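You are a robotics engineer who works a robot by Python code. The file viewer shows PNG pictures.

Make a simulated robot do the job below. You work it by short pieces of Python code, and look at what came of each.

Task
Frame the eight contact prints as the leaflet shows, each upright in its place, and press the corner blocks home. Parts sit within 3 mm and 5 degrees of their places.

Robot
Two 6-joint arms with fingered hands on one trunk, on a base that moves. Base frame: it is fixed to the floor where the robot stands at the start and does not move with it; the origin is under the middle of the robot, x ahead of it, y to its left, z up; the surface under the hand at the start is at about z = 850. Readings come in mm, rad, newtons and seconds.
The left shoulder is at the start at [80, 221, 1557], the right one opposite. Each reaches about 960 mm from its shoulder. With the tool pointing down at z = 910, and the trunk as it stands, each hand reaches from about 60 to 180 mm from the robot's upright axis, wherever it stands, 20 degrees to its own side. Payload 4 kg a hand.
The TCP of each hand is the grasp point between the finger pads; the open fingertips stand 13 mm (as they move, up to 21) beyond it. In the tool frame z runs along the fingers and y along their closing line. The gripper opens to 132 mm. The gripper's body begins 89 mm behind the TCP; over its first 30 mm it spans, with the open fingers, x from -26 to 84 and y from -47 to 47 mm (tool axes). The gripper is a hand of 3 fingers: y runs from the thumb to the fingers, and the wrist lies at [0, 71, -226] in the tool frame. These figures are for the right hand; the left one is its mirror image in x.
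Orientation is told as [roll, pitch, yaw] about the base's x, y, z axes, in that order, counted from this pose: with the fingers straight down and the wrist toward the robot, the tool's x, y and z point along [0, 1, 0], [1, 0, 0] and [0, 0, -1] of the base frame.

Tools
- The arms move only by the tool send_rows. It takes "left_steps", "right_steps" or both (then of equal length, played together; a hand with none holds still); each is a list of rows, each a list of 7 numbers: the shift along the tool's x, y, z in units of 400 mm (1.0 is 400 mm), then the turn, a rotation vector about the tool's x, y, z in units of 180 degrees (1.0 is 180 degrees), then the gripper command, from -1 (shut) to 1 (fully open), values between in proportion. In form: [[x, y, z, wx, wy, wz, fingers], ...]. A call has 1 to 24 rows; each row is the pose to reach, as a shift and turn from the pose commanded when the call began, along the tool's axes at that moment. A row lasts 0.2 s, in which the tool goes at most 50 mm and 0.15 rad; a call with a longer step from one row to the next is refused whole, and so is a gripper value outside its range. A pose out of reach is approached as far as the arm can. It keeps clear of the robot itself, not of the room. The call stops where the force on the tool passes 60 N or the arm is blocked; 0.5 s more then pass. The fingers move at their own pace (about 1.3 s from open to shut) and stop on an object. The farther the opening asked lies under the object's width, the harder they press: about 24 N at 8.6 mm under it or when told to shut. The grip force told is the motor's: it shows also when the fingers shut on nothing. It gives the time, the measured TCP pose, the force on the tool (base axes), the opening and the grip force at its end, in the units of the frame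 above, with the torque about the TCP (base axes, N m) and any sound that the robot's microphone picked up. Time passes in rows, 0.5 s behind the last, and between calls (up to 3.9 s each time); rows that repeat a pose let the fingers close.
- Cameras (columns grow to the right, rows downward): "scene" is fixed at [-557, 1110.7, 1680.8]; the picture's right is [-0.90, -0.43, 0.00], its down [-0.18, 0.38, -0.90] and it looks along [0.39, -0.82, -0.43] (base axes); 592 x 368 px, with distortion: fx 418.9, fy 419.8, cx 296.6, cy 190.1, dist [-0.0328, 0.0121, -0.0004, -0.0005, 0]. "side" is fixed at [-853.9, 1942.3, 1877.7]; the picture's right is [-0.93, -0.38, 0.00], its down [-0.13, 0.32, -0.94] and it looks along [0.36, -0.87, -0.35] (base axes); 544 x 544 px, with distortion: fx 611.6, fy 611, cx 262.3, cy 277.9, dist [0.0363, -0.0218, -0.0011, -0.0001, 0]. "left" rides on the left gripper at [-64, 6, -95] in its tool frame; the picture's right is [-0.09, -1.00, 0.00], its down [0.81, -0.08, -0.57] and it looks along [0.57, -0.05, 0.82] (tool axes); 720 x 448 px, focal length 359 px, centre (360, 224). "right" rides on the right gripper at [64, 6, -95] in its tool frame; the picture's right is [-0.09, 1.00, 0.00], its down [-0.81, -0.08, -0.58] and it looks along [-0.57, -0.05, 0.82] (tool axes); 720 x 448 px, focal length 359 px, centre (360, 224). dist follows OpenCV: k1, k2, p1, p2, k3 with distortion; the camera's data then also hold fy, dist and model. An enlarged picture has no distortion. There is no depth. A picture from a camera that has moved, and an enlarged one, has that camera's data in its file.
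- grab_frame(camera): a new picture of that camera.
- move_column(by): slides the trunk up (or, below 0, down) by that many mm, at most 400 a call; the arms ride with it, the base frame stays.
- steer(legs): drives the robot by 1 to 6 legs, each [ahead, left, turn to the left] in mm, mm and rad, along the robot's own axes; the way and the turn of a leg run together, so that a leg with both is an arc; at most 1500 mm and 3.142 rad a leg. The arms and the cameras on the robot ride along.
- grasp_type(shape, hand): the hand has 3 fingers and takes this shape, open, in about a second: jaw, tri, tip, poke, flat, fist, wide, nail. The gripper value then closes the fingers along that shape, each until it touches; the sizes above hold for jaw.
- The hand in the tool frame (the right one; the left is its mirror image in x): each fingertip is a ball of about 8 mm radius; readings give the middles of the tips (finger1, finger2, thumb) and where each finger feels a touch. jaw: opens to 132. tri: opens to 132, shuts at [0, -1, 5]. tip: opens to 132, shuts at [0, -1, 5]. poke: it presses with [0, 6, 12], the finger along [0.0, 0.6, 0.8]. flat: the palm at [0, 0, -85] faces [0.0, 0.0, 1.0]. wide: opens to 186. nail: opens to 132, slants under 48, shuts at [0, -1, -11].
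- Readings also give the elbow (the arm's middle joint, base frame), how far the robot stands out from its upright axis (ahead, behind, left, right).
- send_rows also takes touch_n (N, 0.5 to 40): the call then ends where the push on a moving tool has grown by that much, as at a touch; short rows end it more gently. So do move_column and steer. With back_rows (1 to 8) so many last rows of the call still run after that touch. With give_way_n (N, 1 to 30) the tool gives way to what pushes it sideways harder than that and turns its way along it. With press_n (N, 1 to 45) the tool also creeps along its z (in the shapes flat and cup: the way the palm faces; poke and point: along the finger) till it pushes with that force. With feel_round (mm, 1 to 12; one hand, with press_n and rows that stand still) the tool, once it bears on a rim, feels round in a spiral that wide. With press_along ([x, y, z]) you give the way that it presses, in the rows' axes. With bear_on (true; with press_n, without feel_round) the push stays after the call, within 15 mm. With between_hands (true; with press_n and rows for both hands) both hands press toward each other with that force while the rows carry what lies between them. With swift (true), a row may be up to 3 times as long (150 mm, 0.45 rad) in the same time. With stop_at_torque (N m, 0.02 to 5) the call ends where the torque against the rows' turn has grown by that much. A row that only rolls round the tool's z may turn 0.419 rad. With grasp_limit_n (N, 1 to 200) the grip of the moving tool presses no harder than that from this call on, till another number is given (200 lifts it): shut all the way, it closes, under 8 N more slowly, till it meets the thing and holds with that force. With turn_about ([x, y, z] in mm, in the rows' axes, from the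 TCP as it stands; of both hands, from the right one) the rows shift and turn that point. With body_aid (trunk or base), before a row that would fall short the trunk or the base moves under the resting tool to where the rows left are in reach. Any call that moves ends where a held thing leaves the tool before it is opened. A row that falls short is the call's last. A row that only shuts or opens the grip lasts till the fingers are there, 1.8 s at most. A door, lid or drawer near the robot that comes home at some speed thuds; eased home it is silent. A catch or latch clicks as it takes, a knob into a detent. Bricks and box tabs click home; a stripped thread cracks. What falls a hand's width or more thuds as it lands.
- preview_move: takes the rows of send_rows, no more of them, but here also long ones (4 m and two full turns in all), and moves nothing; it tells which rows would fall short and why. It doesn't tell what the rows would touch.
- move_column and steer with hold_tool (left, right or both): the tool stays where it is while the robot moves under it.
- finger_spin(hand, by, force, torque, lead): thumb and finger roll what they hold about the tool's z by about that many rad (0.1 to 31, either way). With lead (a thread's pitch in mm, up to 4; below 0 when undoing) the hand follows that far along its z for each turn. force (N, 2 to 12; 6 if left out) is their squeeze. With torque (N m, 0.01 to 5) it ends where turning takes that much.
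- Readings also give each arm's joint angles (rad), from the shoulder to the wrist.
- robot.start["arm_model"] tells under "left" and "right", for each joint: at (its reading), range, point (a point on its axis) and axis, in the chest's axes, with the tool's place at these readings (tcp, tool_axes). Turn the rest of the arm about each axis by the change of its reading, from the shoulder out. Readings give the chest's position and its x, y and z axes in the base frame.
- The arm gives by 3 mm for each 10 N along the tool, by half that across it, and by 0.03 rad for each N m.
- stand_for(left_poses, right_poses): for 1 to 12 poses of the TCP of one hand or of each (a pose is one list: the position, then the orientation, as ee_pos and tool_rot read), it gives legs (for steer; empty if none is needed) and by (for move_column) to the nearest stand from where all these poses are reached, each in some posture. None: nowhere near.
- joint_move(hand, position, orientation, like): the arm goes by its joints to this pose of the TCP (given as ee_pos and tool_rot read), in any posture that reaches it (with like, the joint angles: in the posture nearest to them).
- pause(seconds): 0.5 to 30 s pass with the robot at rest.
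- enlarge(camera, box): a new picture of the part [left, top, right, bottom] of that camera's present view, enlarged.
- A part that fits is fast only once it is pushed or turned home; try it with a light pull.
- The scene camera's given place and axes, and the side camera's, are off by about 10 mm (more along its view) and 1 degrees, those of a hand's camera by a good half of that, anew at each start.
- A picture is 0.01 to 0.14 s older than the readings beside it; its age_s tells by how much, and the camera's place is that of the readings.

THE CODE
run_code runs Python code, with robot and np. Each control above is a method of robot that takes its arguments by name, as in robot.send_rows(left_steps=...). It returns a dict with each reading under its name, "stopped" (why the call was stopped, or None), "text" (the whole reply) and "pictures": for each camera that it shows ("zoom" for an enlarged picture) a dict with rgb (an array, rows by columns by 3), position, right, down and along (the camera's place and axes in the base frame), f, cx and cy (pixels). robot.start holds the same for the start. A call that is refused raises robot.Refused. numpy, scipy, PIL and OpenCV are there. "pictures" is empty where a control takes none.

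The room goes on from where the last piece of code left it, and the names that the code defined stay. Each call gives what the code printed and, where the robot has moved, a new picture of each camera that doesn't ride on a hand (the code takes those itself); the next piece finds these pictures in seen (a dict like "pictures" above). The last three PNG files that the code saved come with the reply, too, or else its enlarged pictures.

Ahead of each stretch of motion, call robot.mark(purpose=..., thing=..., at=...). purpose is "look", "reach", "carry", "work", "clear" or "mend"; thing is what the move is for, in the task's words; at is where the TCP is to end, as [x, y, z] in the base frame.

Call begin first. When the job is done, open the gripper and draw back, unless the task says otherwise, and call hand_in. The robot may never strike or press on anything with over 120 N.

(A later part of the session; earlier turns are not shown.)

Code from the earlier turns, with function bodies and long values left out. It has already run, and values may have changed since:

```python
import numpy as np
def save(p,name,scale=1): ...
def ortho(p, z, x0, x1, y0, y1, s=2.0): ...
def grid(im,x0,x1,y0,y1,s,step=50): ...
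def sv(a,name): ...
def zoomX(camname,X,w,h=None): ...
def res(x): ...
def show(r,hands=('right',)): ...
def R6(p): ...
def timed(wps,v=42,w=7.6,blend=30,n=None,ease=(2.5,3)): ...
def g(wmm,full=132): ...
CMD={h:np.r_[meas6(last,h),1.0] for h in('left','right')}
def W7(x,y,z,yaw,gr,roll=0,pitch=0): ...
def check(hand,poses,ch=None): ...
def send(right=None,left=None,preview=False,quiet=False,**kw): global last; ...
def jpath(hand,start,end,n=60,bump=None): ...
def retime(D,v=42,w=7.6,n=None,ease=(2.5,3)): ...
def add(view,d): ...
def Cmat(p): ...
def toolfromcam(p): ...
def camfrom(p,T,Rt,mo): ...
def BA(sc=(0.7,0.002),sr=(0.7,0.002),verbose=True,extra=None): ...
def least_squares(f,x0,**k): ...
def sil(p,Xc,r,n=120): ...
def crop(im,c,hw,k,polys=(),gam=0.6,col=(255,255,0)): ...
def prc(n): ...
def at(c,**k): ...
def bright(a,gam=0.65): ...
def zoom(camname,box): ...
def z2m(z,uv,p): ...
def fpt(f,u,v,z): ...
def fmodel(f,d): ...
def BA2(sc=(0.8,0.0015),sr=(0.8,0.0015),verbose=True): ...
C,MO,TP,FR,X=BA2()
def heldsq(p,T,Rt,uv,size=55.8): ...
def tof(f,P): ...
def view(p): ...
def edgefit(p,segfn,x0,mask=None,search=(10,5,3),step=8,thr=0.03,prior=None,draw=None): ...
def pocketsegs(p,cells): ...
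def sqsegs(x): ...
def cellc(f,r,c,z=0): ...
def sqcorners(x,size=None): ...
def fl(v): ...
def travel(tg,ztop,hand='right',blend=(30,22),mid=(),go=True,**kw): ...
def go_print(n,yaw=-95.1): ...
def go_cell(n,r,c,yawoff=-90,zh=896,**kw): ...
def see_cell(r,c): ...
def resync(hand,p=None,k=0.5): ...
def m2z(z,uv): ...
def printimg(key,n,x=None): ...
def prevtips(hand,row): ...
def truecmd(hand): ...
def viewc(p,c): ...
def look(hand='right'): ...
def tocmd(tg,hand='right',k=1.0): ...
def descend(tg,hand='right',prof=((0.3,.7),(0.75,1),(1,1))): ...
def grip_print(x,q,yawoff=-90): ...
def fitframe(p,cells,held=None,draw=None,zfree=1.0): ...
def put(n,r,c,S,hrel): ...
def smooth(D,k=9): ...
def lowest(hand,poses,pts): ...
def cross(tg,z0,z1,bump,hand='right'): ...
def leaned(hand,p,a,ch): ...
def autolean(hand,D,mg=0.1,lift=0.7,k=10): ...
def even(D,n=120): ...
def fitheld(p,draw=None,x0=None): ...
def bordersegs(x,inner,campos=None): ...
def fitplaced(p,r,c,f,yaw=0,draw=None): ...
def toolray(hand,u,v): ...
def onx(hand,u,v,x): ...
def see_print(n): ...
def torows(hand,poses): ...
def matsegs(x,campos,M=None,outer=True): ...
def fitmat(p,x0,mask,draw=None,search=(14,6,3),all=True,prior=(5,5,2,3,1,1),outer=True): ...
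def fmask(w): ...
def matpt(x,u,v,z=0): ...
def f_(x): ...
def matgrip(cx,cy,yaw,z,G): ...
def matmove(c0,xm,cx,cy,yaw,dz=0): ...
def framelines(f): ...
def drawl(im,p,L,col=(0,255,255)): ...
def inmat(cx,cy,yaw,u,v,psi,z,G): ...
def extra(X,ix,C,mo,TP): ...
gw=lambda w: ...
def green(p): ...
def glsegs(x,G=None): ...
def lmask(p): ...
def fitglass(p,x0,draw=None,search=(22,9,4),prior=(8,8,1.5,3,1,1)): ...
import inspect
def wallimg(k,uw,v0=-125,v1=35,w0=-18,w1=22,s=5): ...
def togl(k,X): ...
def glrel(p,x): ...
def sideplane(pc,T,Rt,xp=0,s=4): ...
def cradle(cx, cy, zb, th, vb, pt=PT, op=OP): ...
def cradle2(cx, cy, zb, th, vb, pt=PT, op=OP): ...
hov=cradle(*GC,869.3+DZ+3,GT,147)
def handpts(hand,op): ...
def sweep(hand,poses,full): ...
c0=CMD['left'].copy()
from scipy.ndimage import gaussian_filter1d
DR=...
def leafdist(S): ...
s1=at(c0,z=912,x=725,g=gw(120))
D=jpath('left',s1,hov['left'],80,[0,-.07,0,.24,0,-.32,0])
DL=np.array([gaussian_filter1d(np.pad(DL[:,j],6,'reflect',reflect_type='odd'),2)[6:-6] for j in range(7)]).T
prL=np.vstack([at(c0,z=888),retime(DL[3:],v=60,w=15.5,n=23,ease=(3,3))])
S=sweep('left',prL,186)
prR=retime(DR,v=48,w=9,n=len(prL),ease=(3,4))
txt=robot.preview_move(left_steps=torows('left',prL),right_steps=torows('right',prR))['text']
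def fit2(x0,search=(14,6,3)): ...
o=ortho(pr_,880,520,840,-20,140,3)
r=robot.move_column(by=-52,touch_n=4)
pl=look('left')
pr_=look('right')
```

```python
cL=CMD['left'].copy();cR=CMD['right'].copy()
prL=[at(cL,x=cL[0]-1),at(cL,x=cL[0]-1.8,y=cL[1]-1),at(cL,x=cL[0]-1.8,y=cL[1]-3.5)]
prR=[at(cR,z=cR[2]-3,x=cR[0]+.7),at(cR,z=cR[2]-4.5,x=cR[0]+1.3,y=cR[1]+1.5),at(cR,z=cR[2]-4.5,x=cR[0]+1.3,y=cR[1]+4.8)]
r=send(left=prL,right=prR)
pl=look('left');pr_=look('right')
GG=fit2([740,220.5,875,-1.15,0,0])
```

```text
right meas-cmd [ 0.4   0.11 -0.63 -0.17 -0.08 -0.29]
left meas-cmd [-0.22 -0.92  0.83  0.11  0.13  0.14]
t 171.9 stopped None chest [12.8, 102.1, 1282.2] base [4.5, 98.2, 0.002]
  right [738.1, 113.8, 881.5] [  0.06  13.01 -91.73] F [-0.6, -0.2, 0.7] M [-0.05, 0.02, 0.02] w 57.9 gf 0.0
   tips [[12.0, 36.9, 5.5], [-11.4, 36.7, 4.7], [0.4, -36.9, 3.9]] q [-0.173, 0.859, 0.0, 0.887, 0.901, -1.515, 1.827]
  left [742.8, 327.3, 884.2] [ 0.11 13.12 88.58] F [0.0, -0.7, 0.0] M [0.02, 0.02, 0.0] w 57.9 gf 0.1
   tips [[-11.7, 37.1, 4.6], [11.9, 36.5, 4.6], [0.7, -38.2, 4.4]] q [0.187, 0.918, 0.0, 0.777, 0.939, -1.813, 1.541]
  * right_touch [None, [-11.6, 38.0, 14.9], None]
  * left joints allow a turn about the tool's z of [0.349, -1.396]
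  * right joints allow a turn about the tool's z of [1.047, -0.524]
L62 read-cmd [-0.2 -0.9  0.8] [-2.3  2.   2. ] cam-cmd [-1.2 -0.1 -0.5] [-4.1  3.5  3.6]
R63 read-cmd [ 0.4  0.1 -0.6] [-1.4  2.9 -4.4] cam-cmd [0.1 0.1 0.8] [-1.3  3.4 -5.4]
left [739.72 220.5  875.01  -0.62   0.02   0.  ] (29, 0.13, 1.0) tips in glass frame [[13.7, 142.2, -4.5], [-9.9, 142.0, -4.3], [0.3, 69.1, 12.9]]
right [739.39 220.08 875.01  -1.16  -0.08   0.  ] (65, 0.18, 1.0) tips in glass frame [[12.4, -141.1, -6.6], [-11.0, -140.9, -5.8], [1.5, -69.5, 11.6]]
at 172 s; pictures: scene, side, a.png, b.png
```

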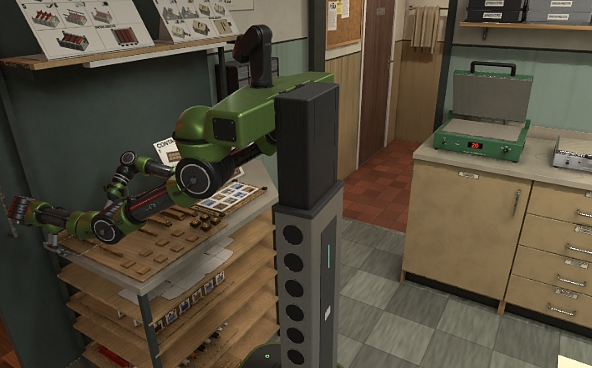

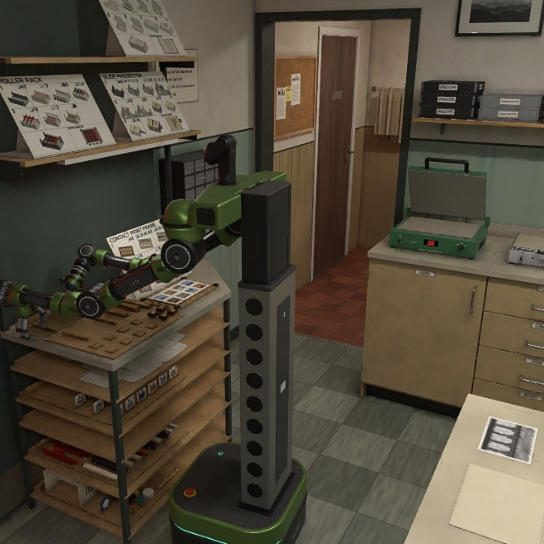

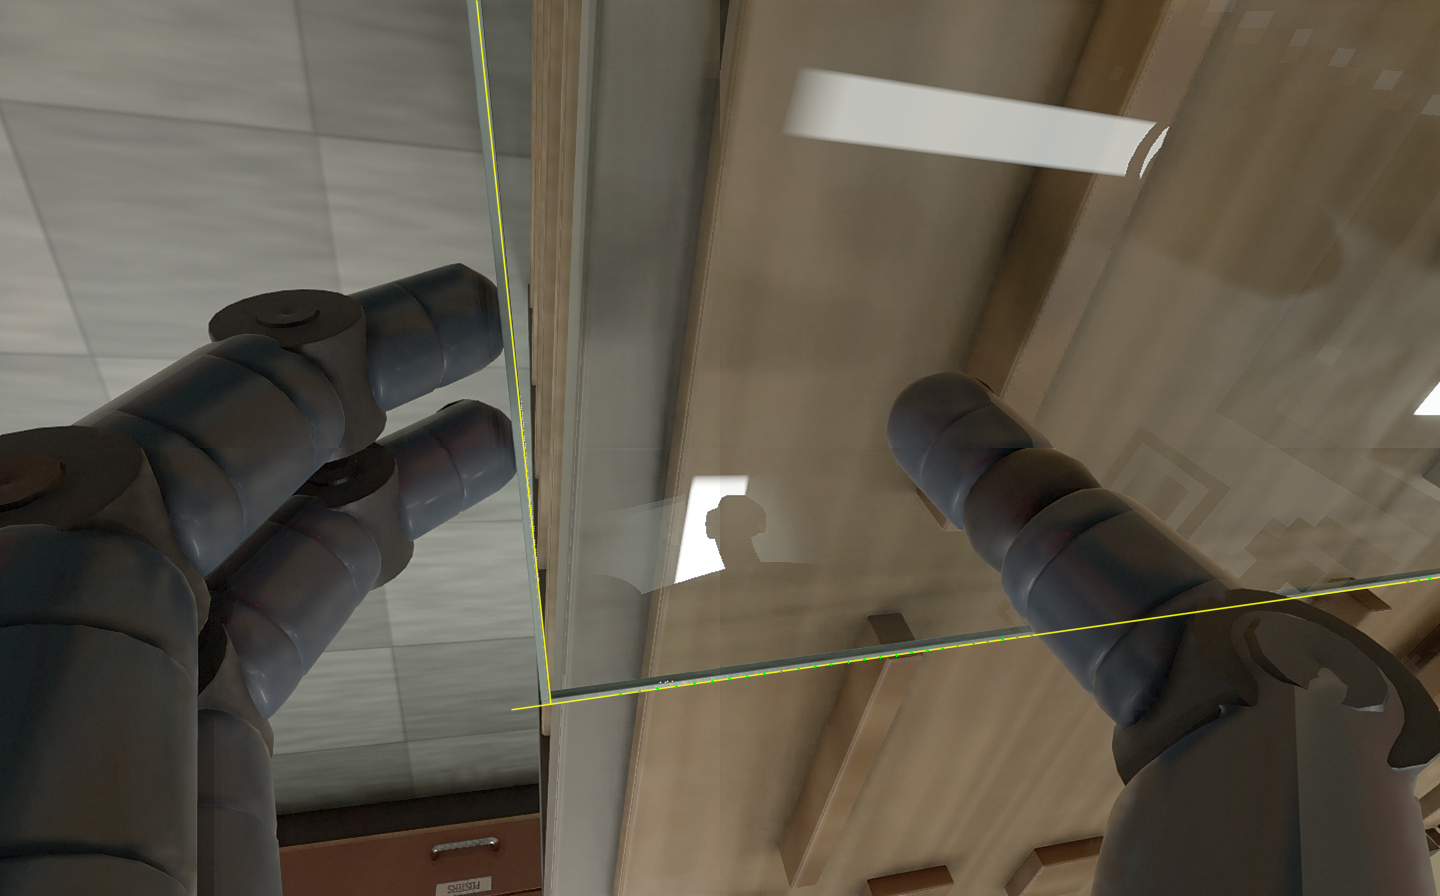

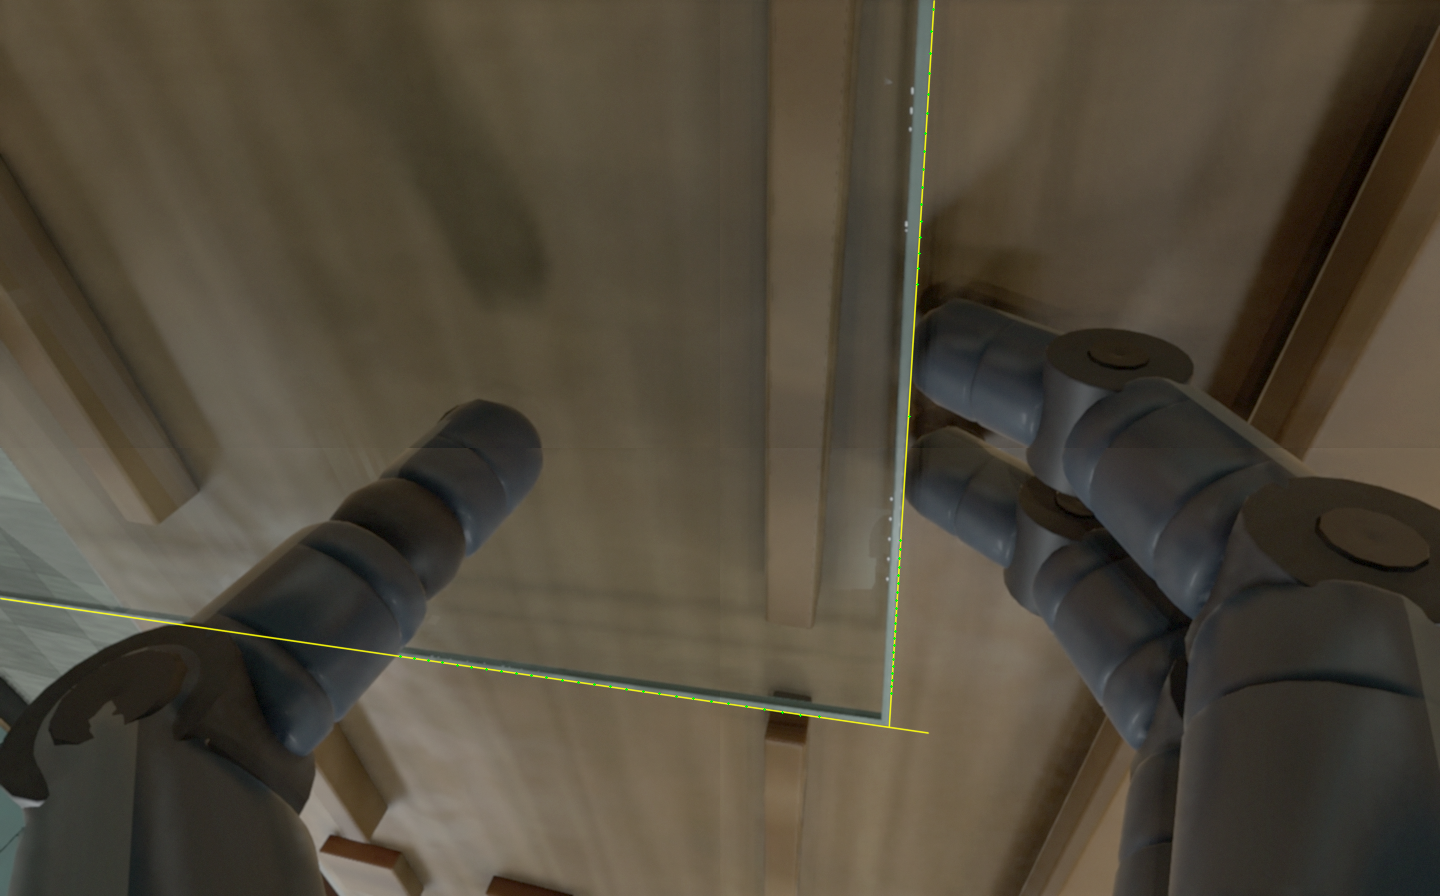

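```python
cL=CMD['left'].copy();cR=CMD['right'].copy()
robot.mark(purpose="carry",thing="glass",at=[464,-382,893])
prL=[at(cL,z=cL[2]-2)]*8;prR=[cR]*8
r=send(left=prL,right=prR,press_n=5,between_hands=True)
for h in('left','right'):truecmd(h)
pl=look('left');pr_=look('right')
GG=fit2([740,220.5,877,-1.15,0,0])
```

```text
right meas-cmd [ 0.4   7.01  0.17 -0.05 -0.08 -0.29]
left meas-cmd [-0.62 -7.12  1.03  0.17  0.59  0.08]
t 174.1 stopped None chest [12.9, 102.1, 1282.2] base [4.5, 98.2, 0.002]
  right [738.1, 120.7, 882.3] [  0.17  13.01 -91.73] F [0.0, -4.1, 0.5] M [-0.03, -0.01, 0.04] w 58.9 gf 0.0
   tips [[12.0, 37.9, 4.7], [-12.1, 38.4, 5.5], [0.4, -36.9, 3.9]] q [-0.183, 0.864, 0.0, 0.88, 0.897, -1.503, 1.831]
  left [742.4, 321.1, 882.4] [ 0.17 13.58 88.52] F [0.5, 3.3, 0.4] M [-0.17, 0.0, -0.02] w 59.1 gf 0.1
   tips [[-13.0, 37.6, 5.6], [11.9, 37.9, 6.0], [0.7, -38.2, 4.4]] q [0.18, 0.915, 0.0, 0.777, 0.942, -1.806, 1.545]
  * left_mean force [-0.25, 2.13, -0.39]
  * left_touch [[-12.2, 34.3, -1.9], [12.4, 35.2, -2.2], [-1.9, -41.1, 14.0]]
  * right_mean force [-0.01, -2.58, 0.28]
  * right_touch [[10.8, 36.7, 6.2], [-12.4, 34.3, -0.3], None]
  * left joints allow a turn about the tool's z of [0.349, -1.396]
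  * right joints allow a turn about the tool's z of [1.047, -0.524]
truecmd [742.36 320.63 881.97   0.    12.99  88.44] was [743.02 328.22 881.37   0.    12.99  88.44] rms 0.26
truecmd [738.02 121.25 882.33   0.23  13.1  -91.44] was [737.7  113.69 882.13   0.22  13.09 -91.44] rms 0.26
L64 read-cmd [0.  0.5 0.4] [-10.3   3.1   0.8] cam-cmd [-1.   2.1 -1.1] [-9.4  4.3  1.7]
R65 read-cmd [ 0.1 -0.5 -0. ] [-1.6  1.  -4.9] cam-cmd [-0.5 -0.9 -0.2] [-2.8  3.  -5.7]
left [739.18 220.51 877.02  -0.7    0.02   0.01] (31, 0.12, 1.0) tips in glass frame [[14.9, 136.4, -9.6], [-9.9, 136.9, -10.0], [0.3, 63.1, 9.3]]
right [739.24 221.49 877.02  -1.17   0.11   0.  ] (64, 0.15, 1.0) tips in glass frame [[12.3, -136.9, -7.6], [-11.8, -137.0, -8.6], [1.4, -64.1, 9.8]]
at 174 s; pictures: scene, side, a.png, b.png
```

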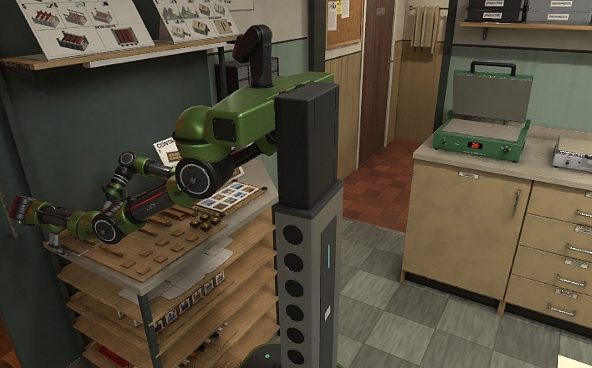

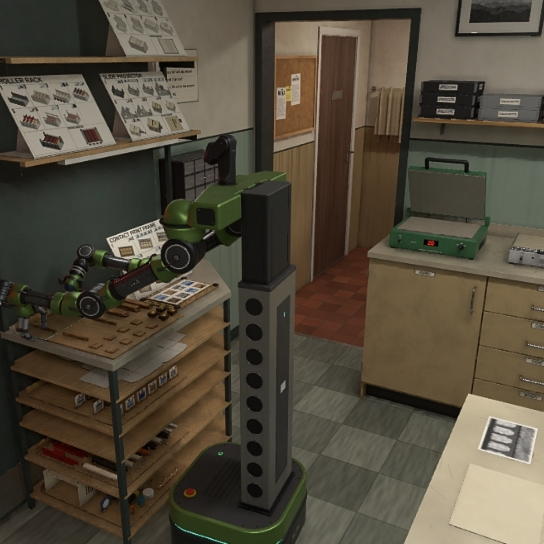

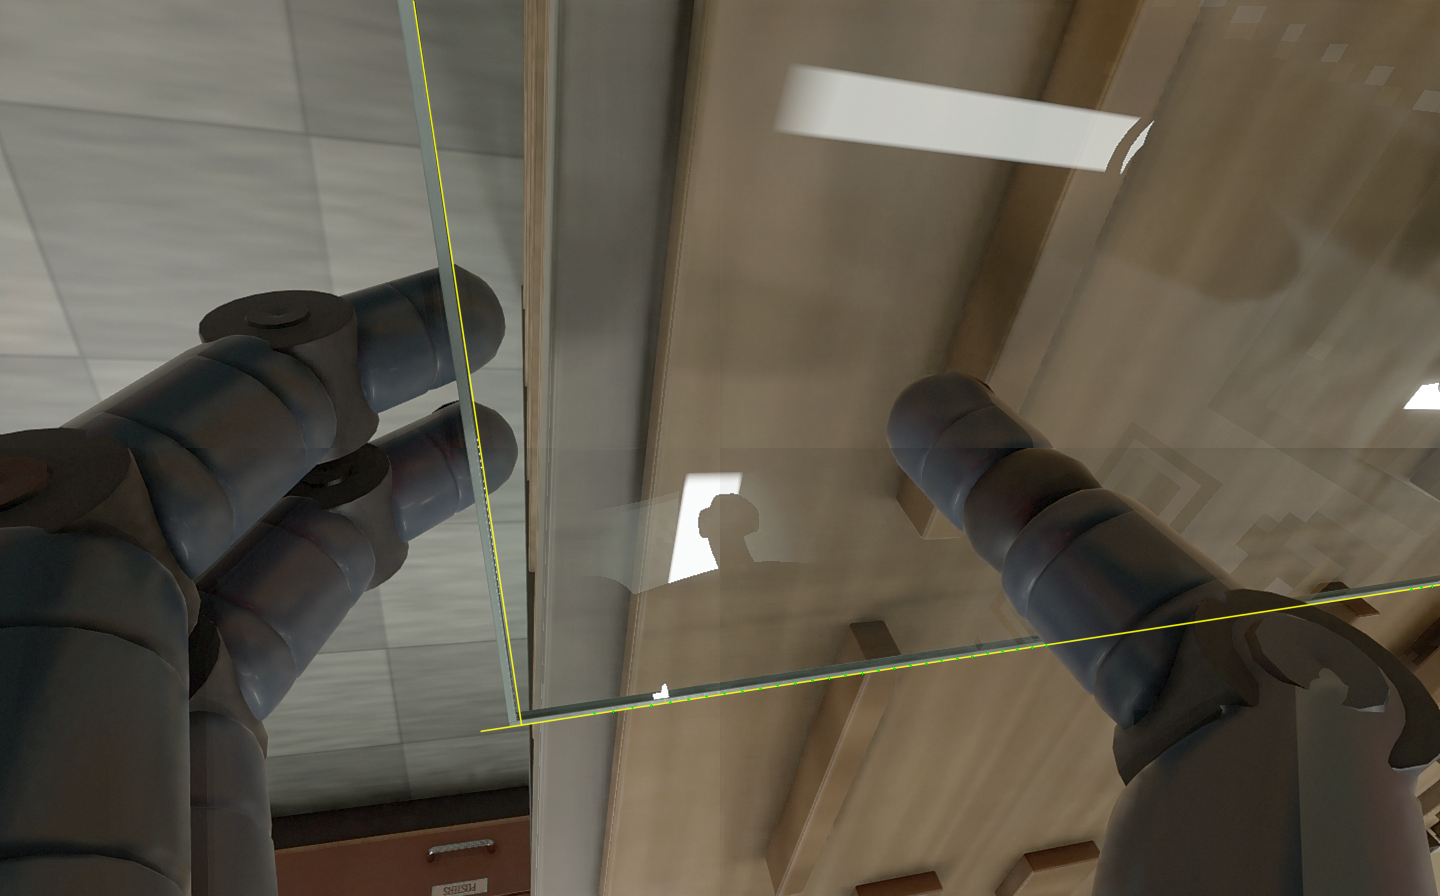

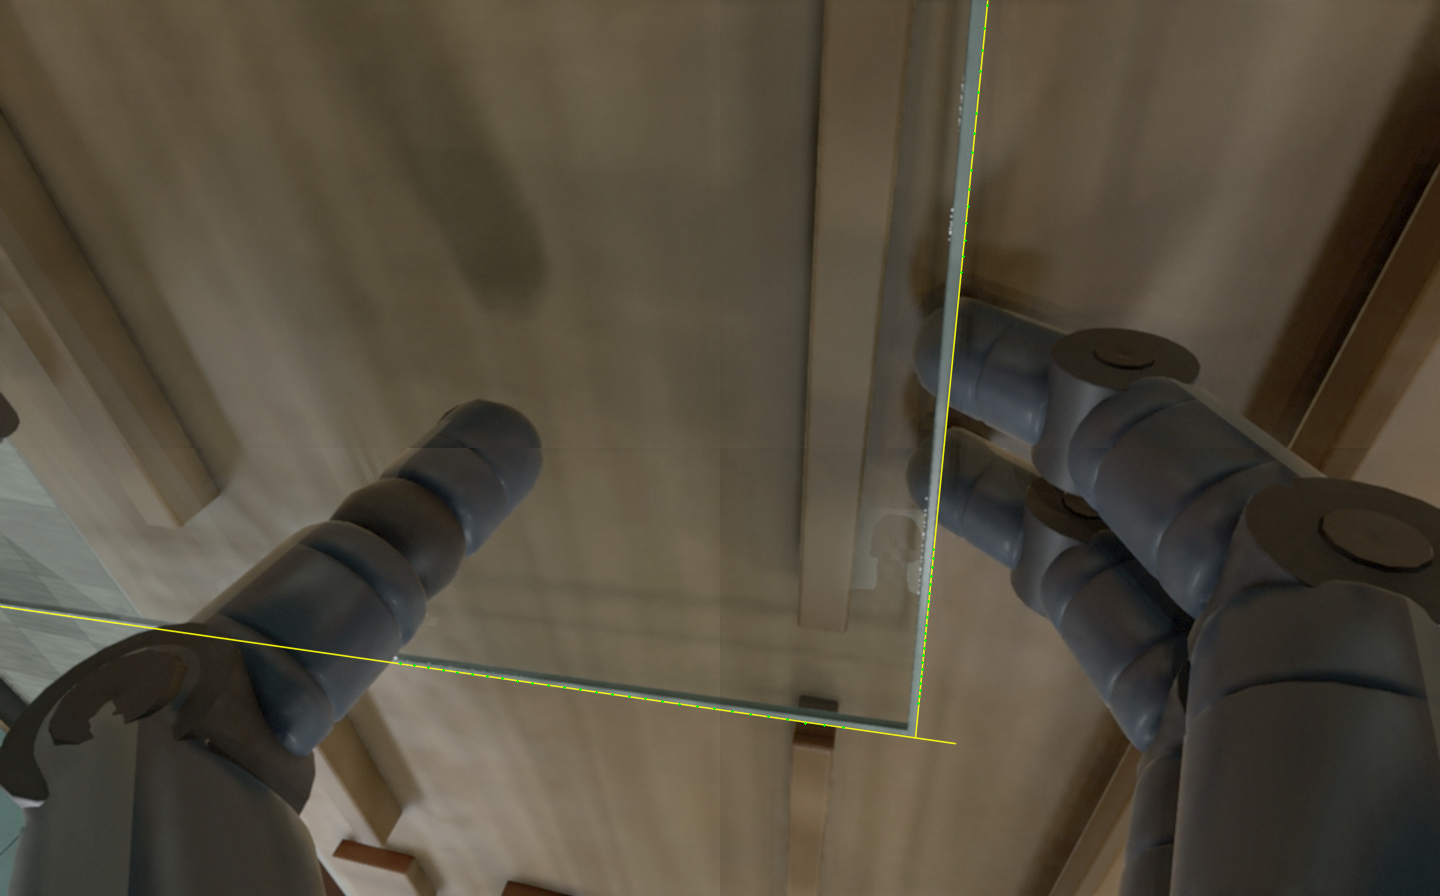

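```python
r=robot.move_column(by=10);last=r;show(r,['left','right'])
for h in('left','right'):CMD[h][2]+=10;truecmd(h)
pl=look('left');pr_=look('right')
GG=fit2([739.3,221.5,887.5,-1.15,0,0])
```

```text
t 175.0 stopped None chest [13.8, 102.8, 1287.5] base [4.5, 98.2, 0.002]
  left [743.4, 321.5, 891.1] [ 0.17 13.58 88.64] F [0.2, 3.3, 0.6] M [-0.21, -0.01, -0.01] w 59.2 gf 0.1
   tips [[-13.0, 37.6, 5.6], [12.1, 36.7, 4.4], [-0.1, -38.4, 3.6]] q [0.18, 0.916, 0.0, 0.787, 0.946, -1.813, 1.555]
  right [738.5, 118.7, 891.5] [  0.06  13.06 -91.73] F [-0.7, -3.4, -1.3] M [0.05, 0.01, 0.01] w 58.1 gf 0.0
   tips [[11.6, 37.2, 5.4], [-12.0, 36.7, 5.9], [0.4, -36.9, 3.9]] q [-0.182, 0.864, 0.0, 0.887, 0.899, -1.51, 1.838]
  * left_touch [[-12.1, 35.6, -2.9], [10.8, 34.8, -3.2], [-0.1, -41.7, 13.2]]
  * right_touch [[11.1, 34.5, -1.0], [-12.2, 34.3, -0.9], None]
truecmd [742.36 320.44 891.22  -0.    12.99  88.44] was [742.36 320.63 891.97   0.    12.99  88.44] rms 0.28
truecmd [738.02 121.14 892.23   0.23  13.09 -91.44] was [738.02 121.25 892.33   0.23  13.1  -91.44] rms 0.28
L66 read-cmd [ 1.   1.1 -0.1] [-10.3   3.2   2.8] cam-cmd [ 0.9  1.6 -1. ] [-10.2   3.5   1. ]
R67 read-cmd [ 0.5 -2.4 -0.7] [-0.4  3.  -4.3] cam-cmd [-0.5 -0.9 -1.3] [-0.8  4.  -3.6]
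left [742.22 221.49 887.44  -0.32   0.03  -0.02] (30, 0.16, 1.0) tips in glass frame [[14.1, 135.1, -11.1], [-11.0, 135.0, -9.6], [-0.2, 62.0, 8.7]]
right [739.9  220.96 887.49  -1.15   0.32  -0.02] (63, 0.09, 1.0) tips in glass frame [[11.4, -136.5, -9.1], [-12.2, -135.7, -9.5], [0.9, -64.5, 8.7]]
at 175 s; pictures: scene, side, a.png, b.png
```

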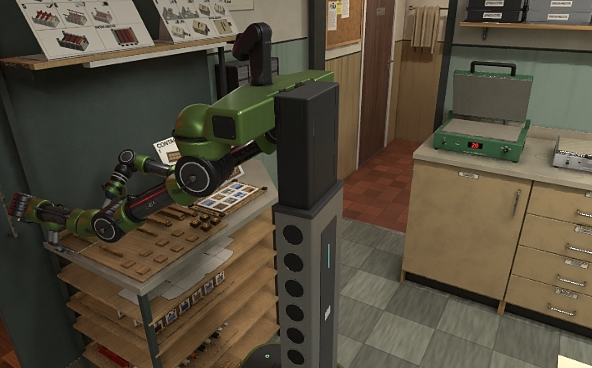

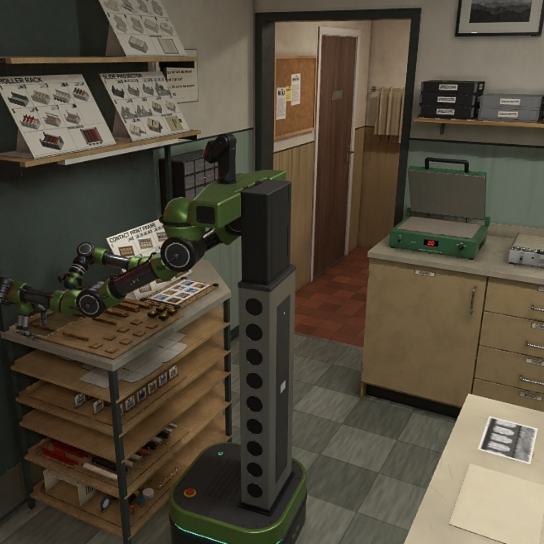

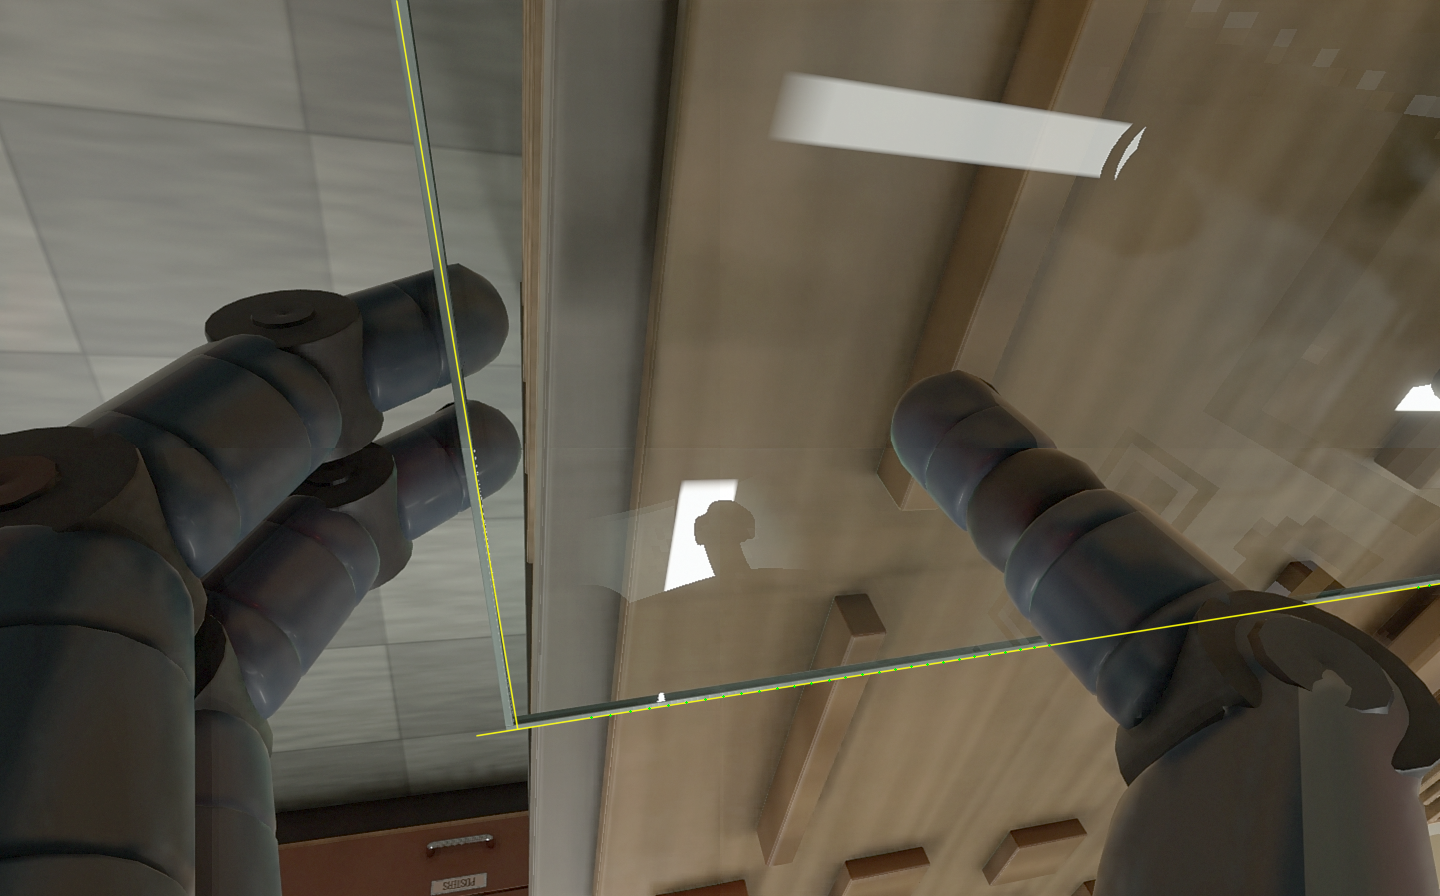

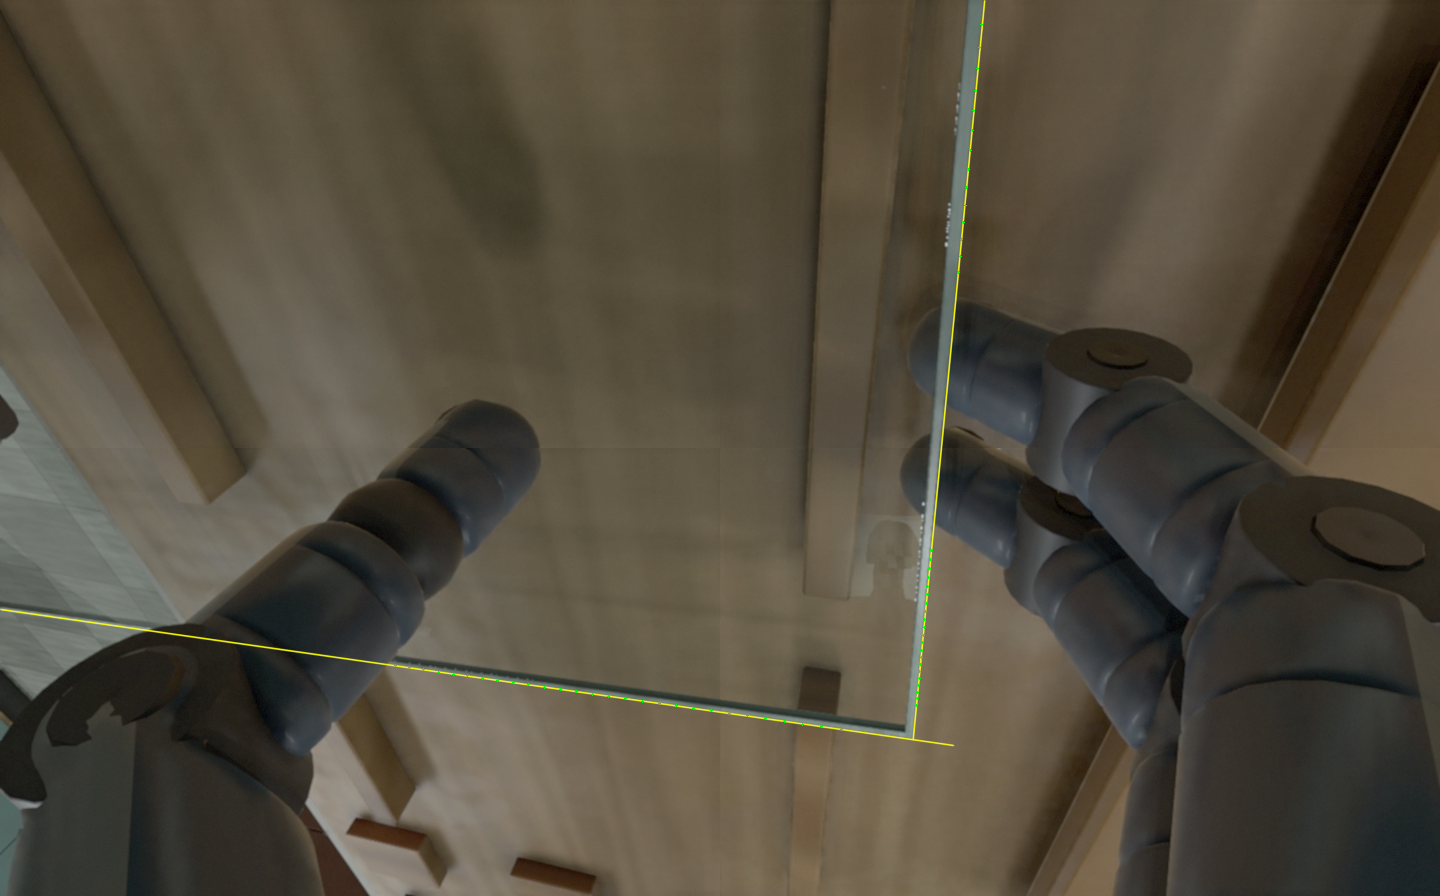

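```python
from scipy.optimize import least_squares as _ls2
def legpath(b0,legs,n=30):
    b=np.array(b0,float);out=[b.copy()]
    for a,l,t in legs:
        for k in range(n):
            h=b[2]+t/n/2;b=b+np.array([(a*np.cos(h)-l*np.sin(h))/n,(a*np.sin(h)+l*np.cos(h))/n,t/n]);out.append(b.copy())
    return np.array(out)
def ride(X,b0,b):
    d=b[2]-b0[2];R=np.array([[np.cos(d),-np.sin(d)],[np.sin(d),np.cos(d)]]);X=np.array(X,float);Y=X.copy()
    Y[...,:2]=(X[...,:2]-b0[:2])@R.T+b[:2];return Y
b0=np.array(last['robot x, y, heading']);Gc=np.array([739.7,221.2,887.5]);Gth=-1.1
tgt=fpt(FR,0,-5,0)[:2];dth=np.radians(-5.75-Gth)
leg1=[-215,-70,0]
s=_ls2(lambda x:ride(Gc,b0,legpath(b0,[leg1,[x[0],x[1],dth]])[-1])[:2]-tgt,[-50,-400]);legs=[leg1,[float(s.x[0]),float(s.x[1]),float(dth)]];print(legs)
BP=legpath(b0,legs);print(BP[-1])
pts=np.vstack([sweep('left',[CMD['left']],186)[0],sweep('right',[CMD['right']],132)[0],[matpt([*Gc,Gth,0,0],a*73,b*134) for a in(1,-1) for b in(1,-1)]])+[0,0,24]
wr=CMD['right'][:3]+R6(CMD['right'])@np.array([0,71,-226.])+[0,0,24]
print('leaflet',[int(leafdist(ride(pts,b0,b)).min()) for b in BP[::4]],'wrist',[int(leafdist(ride(wr[None],b0,b)).min()) for b in BP[::4]],'zmin',pts[:,2].min())
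print(np.round([ride(Gc,b0,b)[:2] for b in BP[::6]]).tolist())
```

```text
[[-215, -70, 0], [-50.84343695616984, -376.08169185896054, -0.08115781021773633]]
[-275.65249437 -345.96824654   -0.07915781]
leaflet [185, 177, 168, 155, 146, 142, 143, 148, 131, 79, 51, 53, 56, 59, 63, 67] wrist [154, 149, 149, 153, 162, 175, 190, 208, 212, 212, 215, 218, 222, 226, 231, 236] zmin 892.4406619638287
[[740.0, 221.0], [697.0, 207.0], [654.0, 193.0], [611.0, 179.0], [568.0, 165.0], [525.0, 151.0], [516.0, 64.0], [506.0, -23.0], [494.0, -110.0], [481.0, -197.0], [467.0, -283.0]]
at 175 s; pictures: none, as the robot has not moved
```

```python
r=robot.move_column(by=24);last=r;show(r,['left','right'])
ok=r['stopped'] is None and all(t is not None for h in('left','right') for t in r[h+'_touch'][:2]) and min(r['left_ee_pos'][2],r['right_ee_pos'][2])>912.5
print(ok)
if ok:
    r=robot.steer(legs=[[float(v) for v in l] for l in legs]);last=r;show(r,['left','right'])
    b1=np.array(r['robot x, y, heading'])
    for h in('left','right'):
        CMD[h][2]+=24;CMD[h][:3]=ride(CMD[h][:3],b0,b1);CMD[h][5]+=np.degrees(b1[2]-b0[2]);truecmd(h)
    pl=look('left');pr_=look('right')
    gc=ride(Gc+[0,0,24],b0,b1);GG=fit2([*gc,Gth+np.degrees(b1[2]-b0[2]),0,0])
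    save(zoomX('side',[467,-278,890],110),'c.png')
```

```text
t 176.1 stopped None chest [13.1, 103.4, 1314.0] base [4.5, 98.2, 0.002]
  left [742.5, 321.1, 914.9] [ 0.17 13.58 88.64] F [-0.3, 3.7, 0.4] M [-0.19, 0.02, -0.01] w 58.9 gf 0.0
   tips [[-11.9, 36.5, 6.4], [12.1, 36.7, 4.4], [-0.1, -38.4, 3.6]] q [0.18, 0.916, 0.0, 0.782, 0.944, -1.81, 1.55]
  right [738.0, 121.7, 915.0] [  0.06  13.06 -91.73] F [-0.6, -4.1, -0.4] M [0.03, 0.0, -0.02] w 58.1 gf 0.1
   tips [[11.8, 37.1, 4.8], [-12.0, 36.7, 5.9], [0.4, -36.9, 3.9]] q [-0.182, 0.864, 0.0, 0.883, 0.901, -1.506, 1.834]
  * left_touch [[-12.0, 36.0, -3.6], [10.8, 36.0, -3.0], [0.8, -42.3, 14.3]]
  * right_touch [[11.4, 35.1, -1.2], [-12.4, 34.4, -0.5], [-4.6, -41.2, 14.1]]
True
t 196.8 stopped None chest [-266.2, -320.8, 1314.0] base [-269.1, -318.1, -0.082]
  left [477.9, -159.7, 914.9] [-0.06 13.58 84.11] F [0.7, 3.0, 0.5] M [-0.33, 0.02, 0.06] w 58.7 gf 0.0
   tips [[-11.0, 36.8, 4.7], [12.1, 36.7, 4.4], [0.4, -37.9, 4.0]] q [0.18, 0.911, 0.0, 0.791, 0.948, -1.81, 1.553]
  right [459.0, -360.2, 914.8] [  0.11  13.35 -96.14] F [-0.7, -3.5, -0.5] M [0.18, -0.02, 0.03] w 58.1 gf 0.0
   tips [[11.8, 37.1, 4.8], [-12.0, 36.7, 5.9], [0.4, -36.9, 3.9]] q [-0.182, 0.862, 0.0, 0.887, 0.902, -1.508, 1.834]
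  * left_touch [[-12.3, 36.0, -3.0], [11.3, 36.1, -3.2], [-0.2, -42.4, 13.8]]
  * right_touch [[11.1, 34.0, -1.6], [-12.4, 34.4, -0.7], [-0.3, -42.2, 14.0]]
truecmd [ 479.04 -159.14  915.06    0.     12.99   83.96] was [ 484.8  -158.55  915.22   -0.     12.99   83.63] rms 0.25
truecmd [ 459.27 -357.34  916.37    0.23   13.09  -95.91] was [ 463.76 -356.79  916.23    0.23   13.09  -96.26] rms 0.3
L68 read-cmd [-1.1 -0.6 -0.2] [-10.3   0.1   2.8] cam-cmd [-0.9  0.9  0.2] [-9.   1.6  1.9]
R69 read-cmd [-0.3 -2.9 -1.6] [ 4.7  1.5 -3.5] cam-cmd [-0.5 -0.9 -2. ] [ 3.5  1.9 -4.6]
left [ 469.53 -257.35  911.58   -5.55    0.6     0.05] (59, 0.16, 1.0) tips in glass frame [[10.3, 133.2, -11.0], [-12.8, 133.4, -10.7], [-1.6, 61.0, 7.8]]
right [ 468.36 -257.34  911.59   -4.55   -0.57    0.04] (42, 0.5, 0.83) tips in glass frame [[9.5, -137.4, -11.4], [-14.3, -136.0, -12.4], [0.1, -65.4, 7.2]]
at 197 s; pictures: scene, side, a.png, b.png, c.png
```

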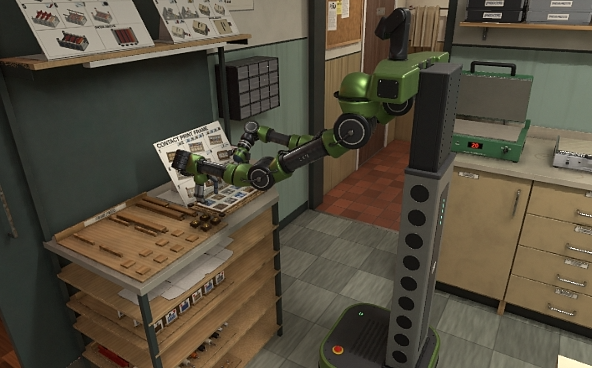

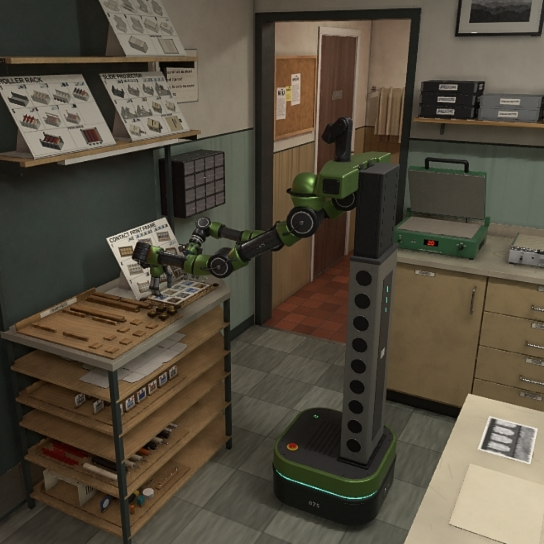

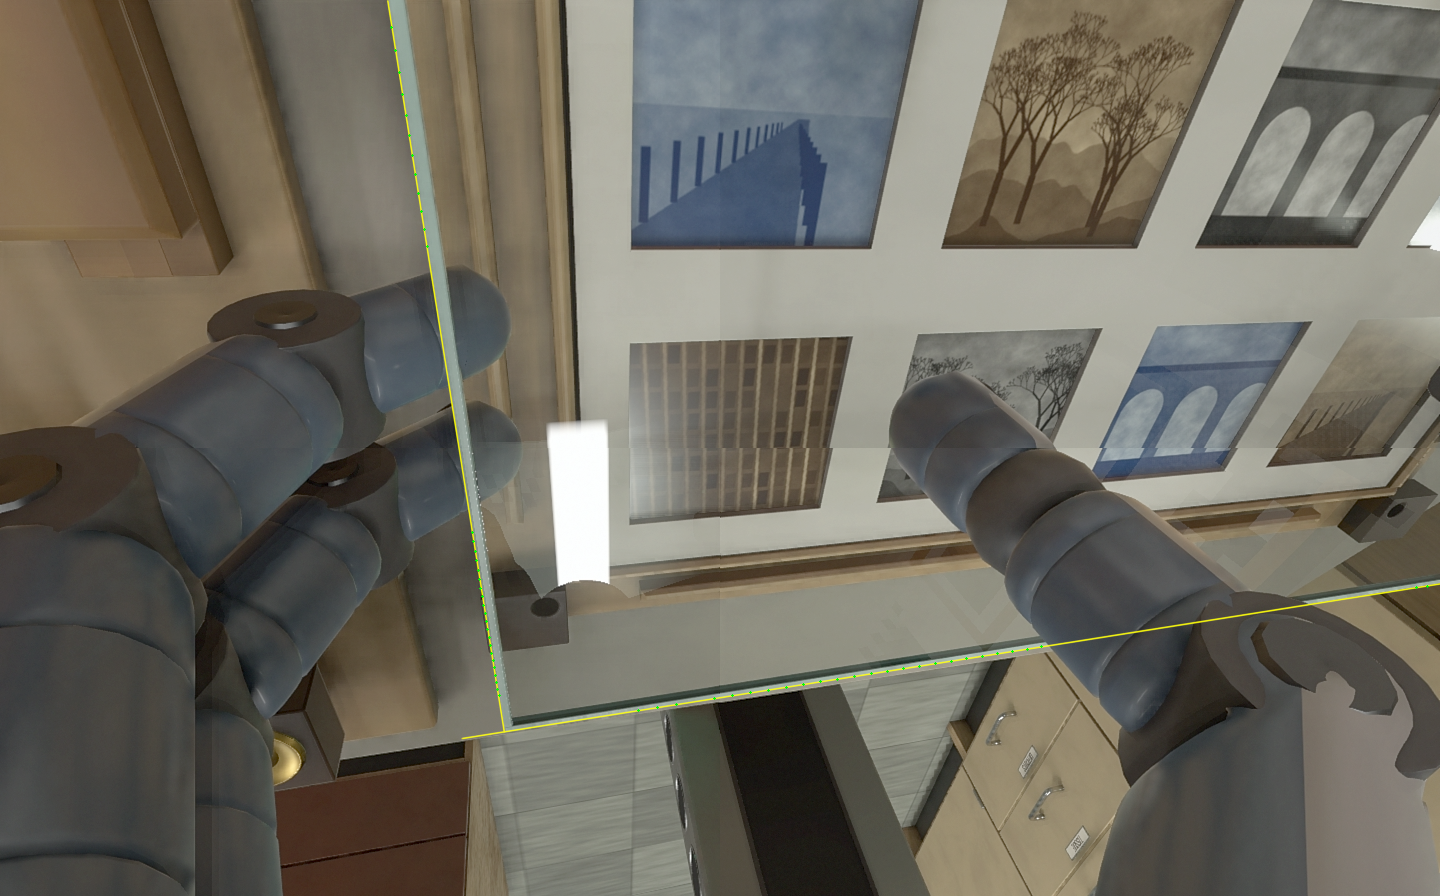

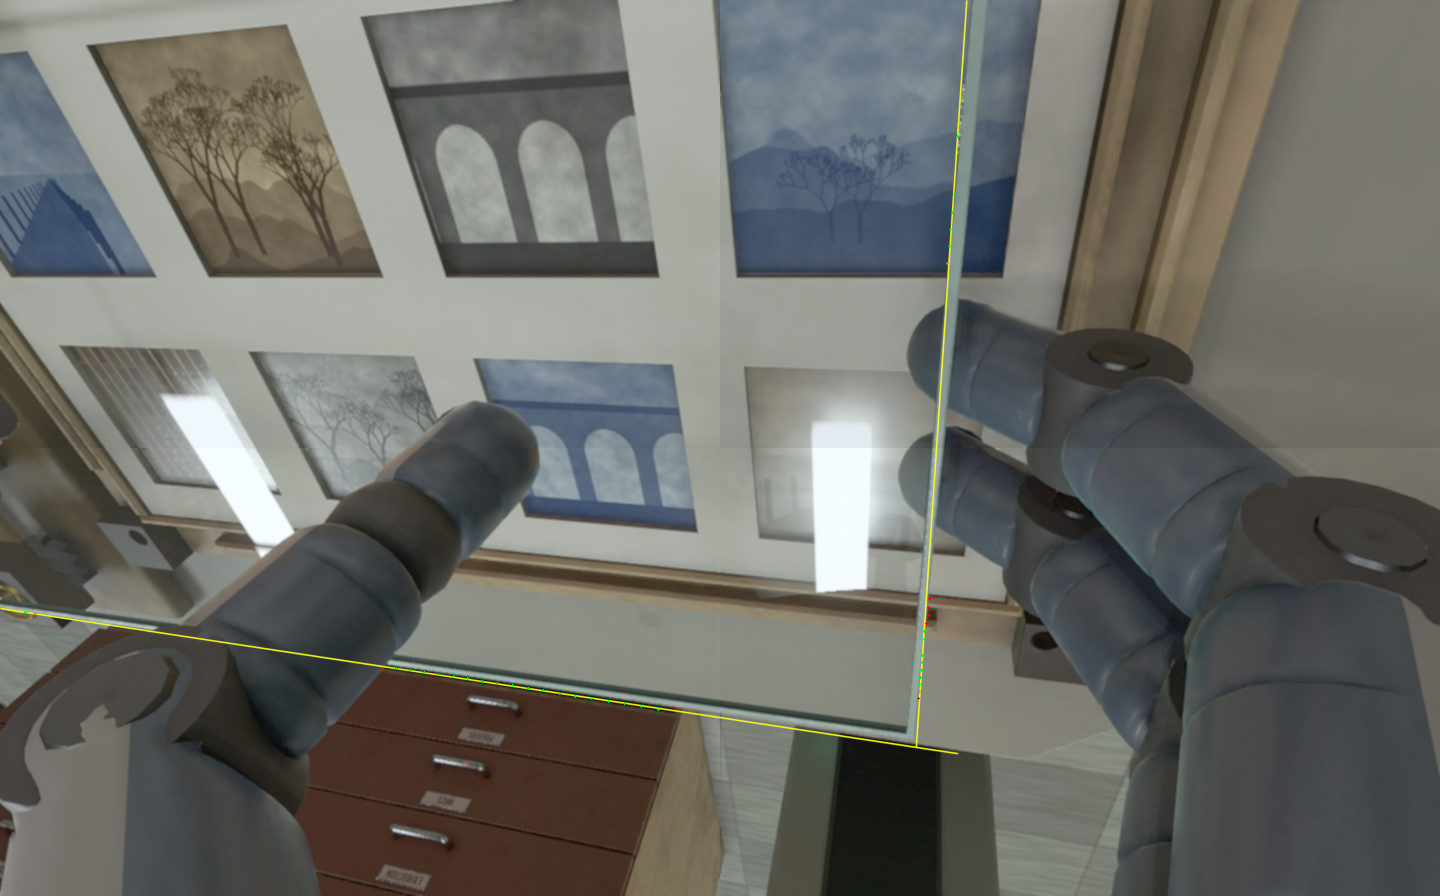

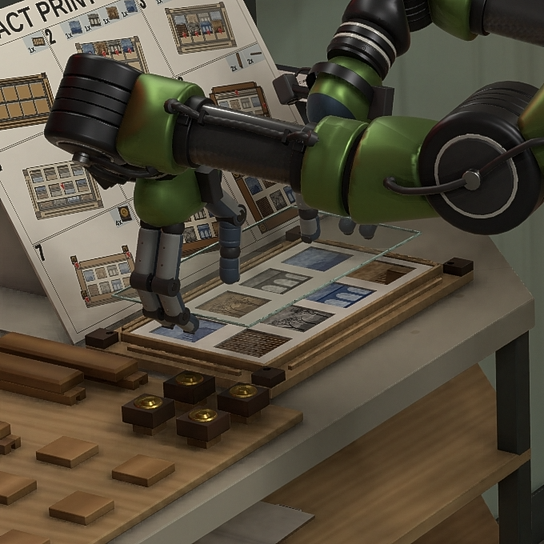

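```python
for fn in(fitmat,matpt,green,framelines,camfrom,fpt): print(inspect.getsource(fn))
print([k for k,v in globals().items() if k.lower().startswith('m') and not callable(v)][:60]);print(FR)
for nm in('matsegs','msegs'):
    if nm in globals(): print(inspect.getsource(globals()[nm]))
zs=zoomX('scene',[467,-278,890],98);save(zs,'a.png',2)
zd=zoomX('side',[467,-278,890],90);save(zd,'b.png',2)
```

```text
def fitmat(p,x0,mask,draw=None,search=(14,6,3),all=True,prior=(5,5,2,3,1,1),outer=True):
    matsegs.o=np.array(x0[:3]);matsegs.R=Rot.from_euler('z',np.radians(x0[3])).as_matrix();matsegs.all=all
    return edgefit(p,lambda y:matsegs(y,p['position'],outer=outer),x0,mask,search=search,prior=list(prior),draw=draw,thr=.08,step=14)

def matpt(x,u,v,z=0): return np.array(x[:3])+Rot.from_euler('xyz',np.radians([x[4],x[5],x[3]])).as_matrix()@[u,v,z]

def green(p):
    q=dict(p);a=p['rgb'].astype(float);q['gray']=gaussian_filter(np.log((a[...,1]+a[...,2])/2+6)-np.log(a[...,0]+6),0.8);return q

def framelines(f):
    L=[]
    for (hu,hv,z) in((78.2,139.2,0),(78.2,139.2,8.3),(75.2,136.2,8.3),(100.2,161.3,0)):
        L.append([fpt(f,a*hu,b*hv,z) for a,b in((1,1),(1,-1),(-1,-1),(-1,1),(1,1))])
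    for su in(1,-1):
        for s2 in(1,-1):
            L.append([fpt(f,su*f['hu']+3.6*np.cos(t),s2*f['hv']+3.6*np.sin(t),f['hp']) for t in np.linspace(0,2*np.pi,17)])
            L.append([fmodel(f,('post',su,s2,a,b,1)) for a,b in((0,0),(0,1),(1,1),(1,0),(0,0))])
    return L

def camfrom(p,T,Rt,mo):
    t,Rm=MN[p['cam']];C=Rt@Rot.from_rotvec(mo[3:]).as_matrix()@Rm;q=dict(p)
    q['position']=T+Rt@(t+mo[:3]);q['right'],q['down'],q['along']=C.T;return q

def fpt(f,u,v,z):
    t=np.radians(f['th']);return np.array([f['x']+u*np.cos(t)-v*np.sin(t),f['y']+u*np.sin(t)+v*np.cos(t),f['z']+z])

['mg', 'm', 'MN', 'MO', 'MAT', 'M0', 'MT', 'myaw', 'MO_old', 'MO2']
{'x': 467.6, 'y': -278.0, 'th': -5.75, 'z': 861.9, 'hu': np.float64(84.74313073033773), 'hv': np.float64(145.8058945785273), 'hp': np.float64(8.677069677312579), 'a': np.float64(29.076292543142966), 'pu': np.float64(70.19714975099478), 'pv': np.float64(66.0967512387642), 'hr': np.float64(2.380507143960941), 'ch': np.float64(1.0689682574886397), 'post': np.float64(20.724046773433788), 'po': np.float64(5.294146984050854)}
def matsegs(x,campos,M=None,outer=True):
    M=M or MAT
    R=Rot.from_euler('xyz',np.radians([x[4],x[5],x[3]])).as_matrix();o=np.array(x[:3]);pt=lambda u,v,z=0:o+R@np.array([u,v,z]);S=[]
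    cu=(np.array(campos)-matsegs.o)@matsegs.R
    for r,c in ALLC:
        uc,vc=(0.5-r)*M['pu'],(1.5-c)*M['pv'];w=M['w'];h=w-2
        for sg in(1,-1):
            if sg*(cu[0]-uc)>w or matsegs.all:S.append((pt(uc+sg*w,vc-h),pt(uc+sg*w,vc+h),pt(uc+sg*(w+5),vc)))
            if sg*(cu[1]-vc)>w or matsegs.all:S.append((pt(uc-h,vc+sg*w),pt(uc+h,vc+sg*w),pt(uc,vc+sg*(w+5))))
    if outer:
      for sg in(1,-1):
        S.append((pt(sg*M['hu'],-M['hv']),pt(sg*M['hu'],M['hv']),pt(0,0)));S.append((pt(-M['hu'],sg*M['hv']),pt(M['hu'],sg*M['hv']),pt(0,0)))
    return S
at 197 s; pictures: a.png, b.png
```

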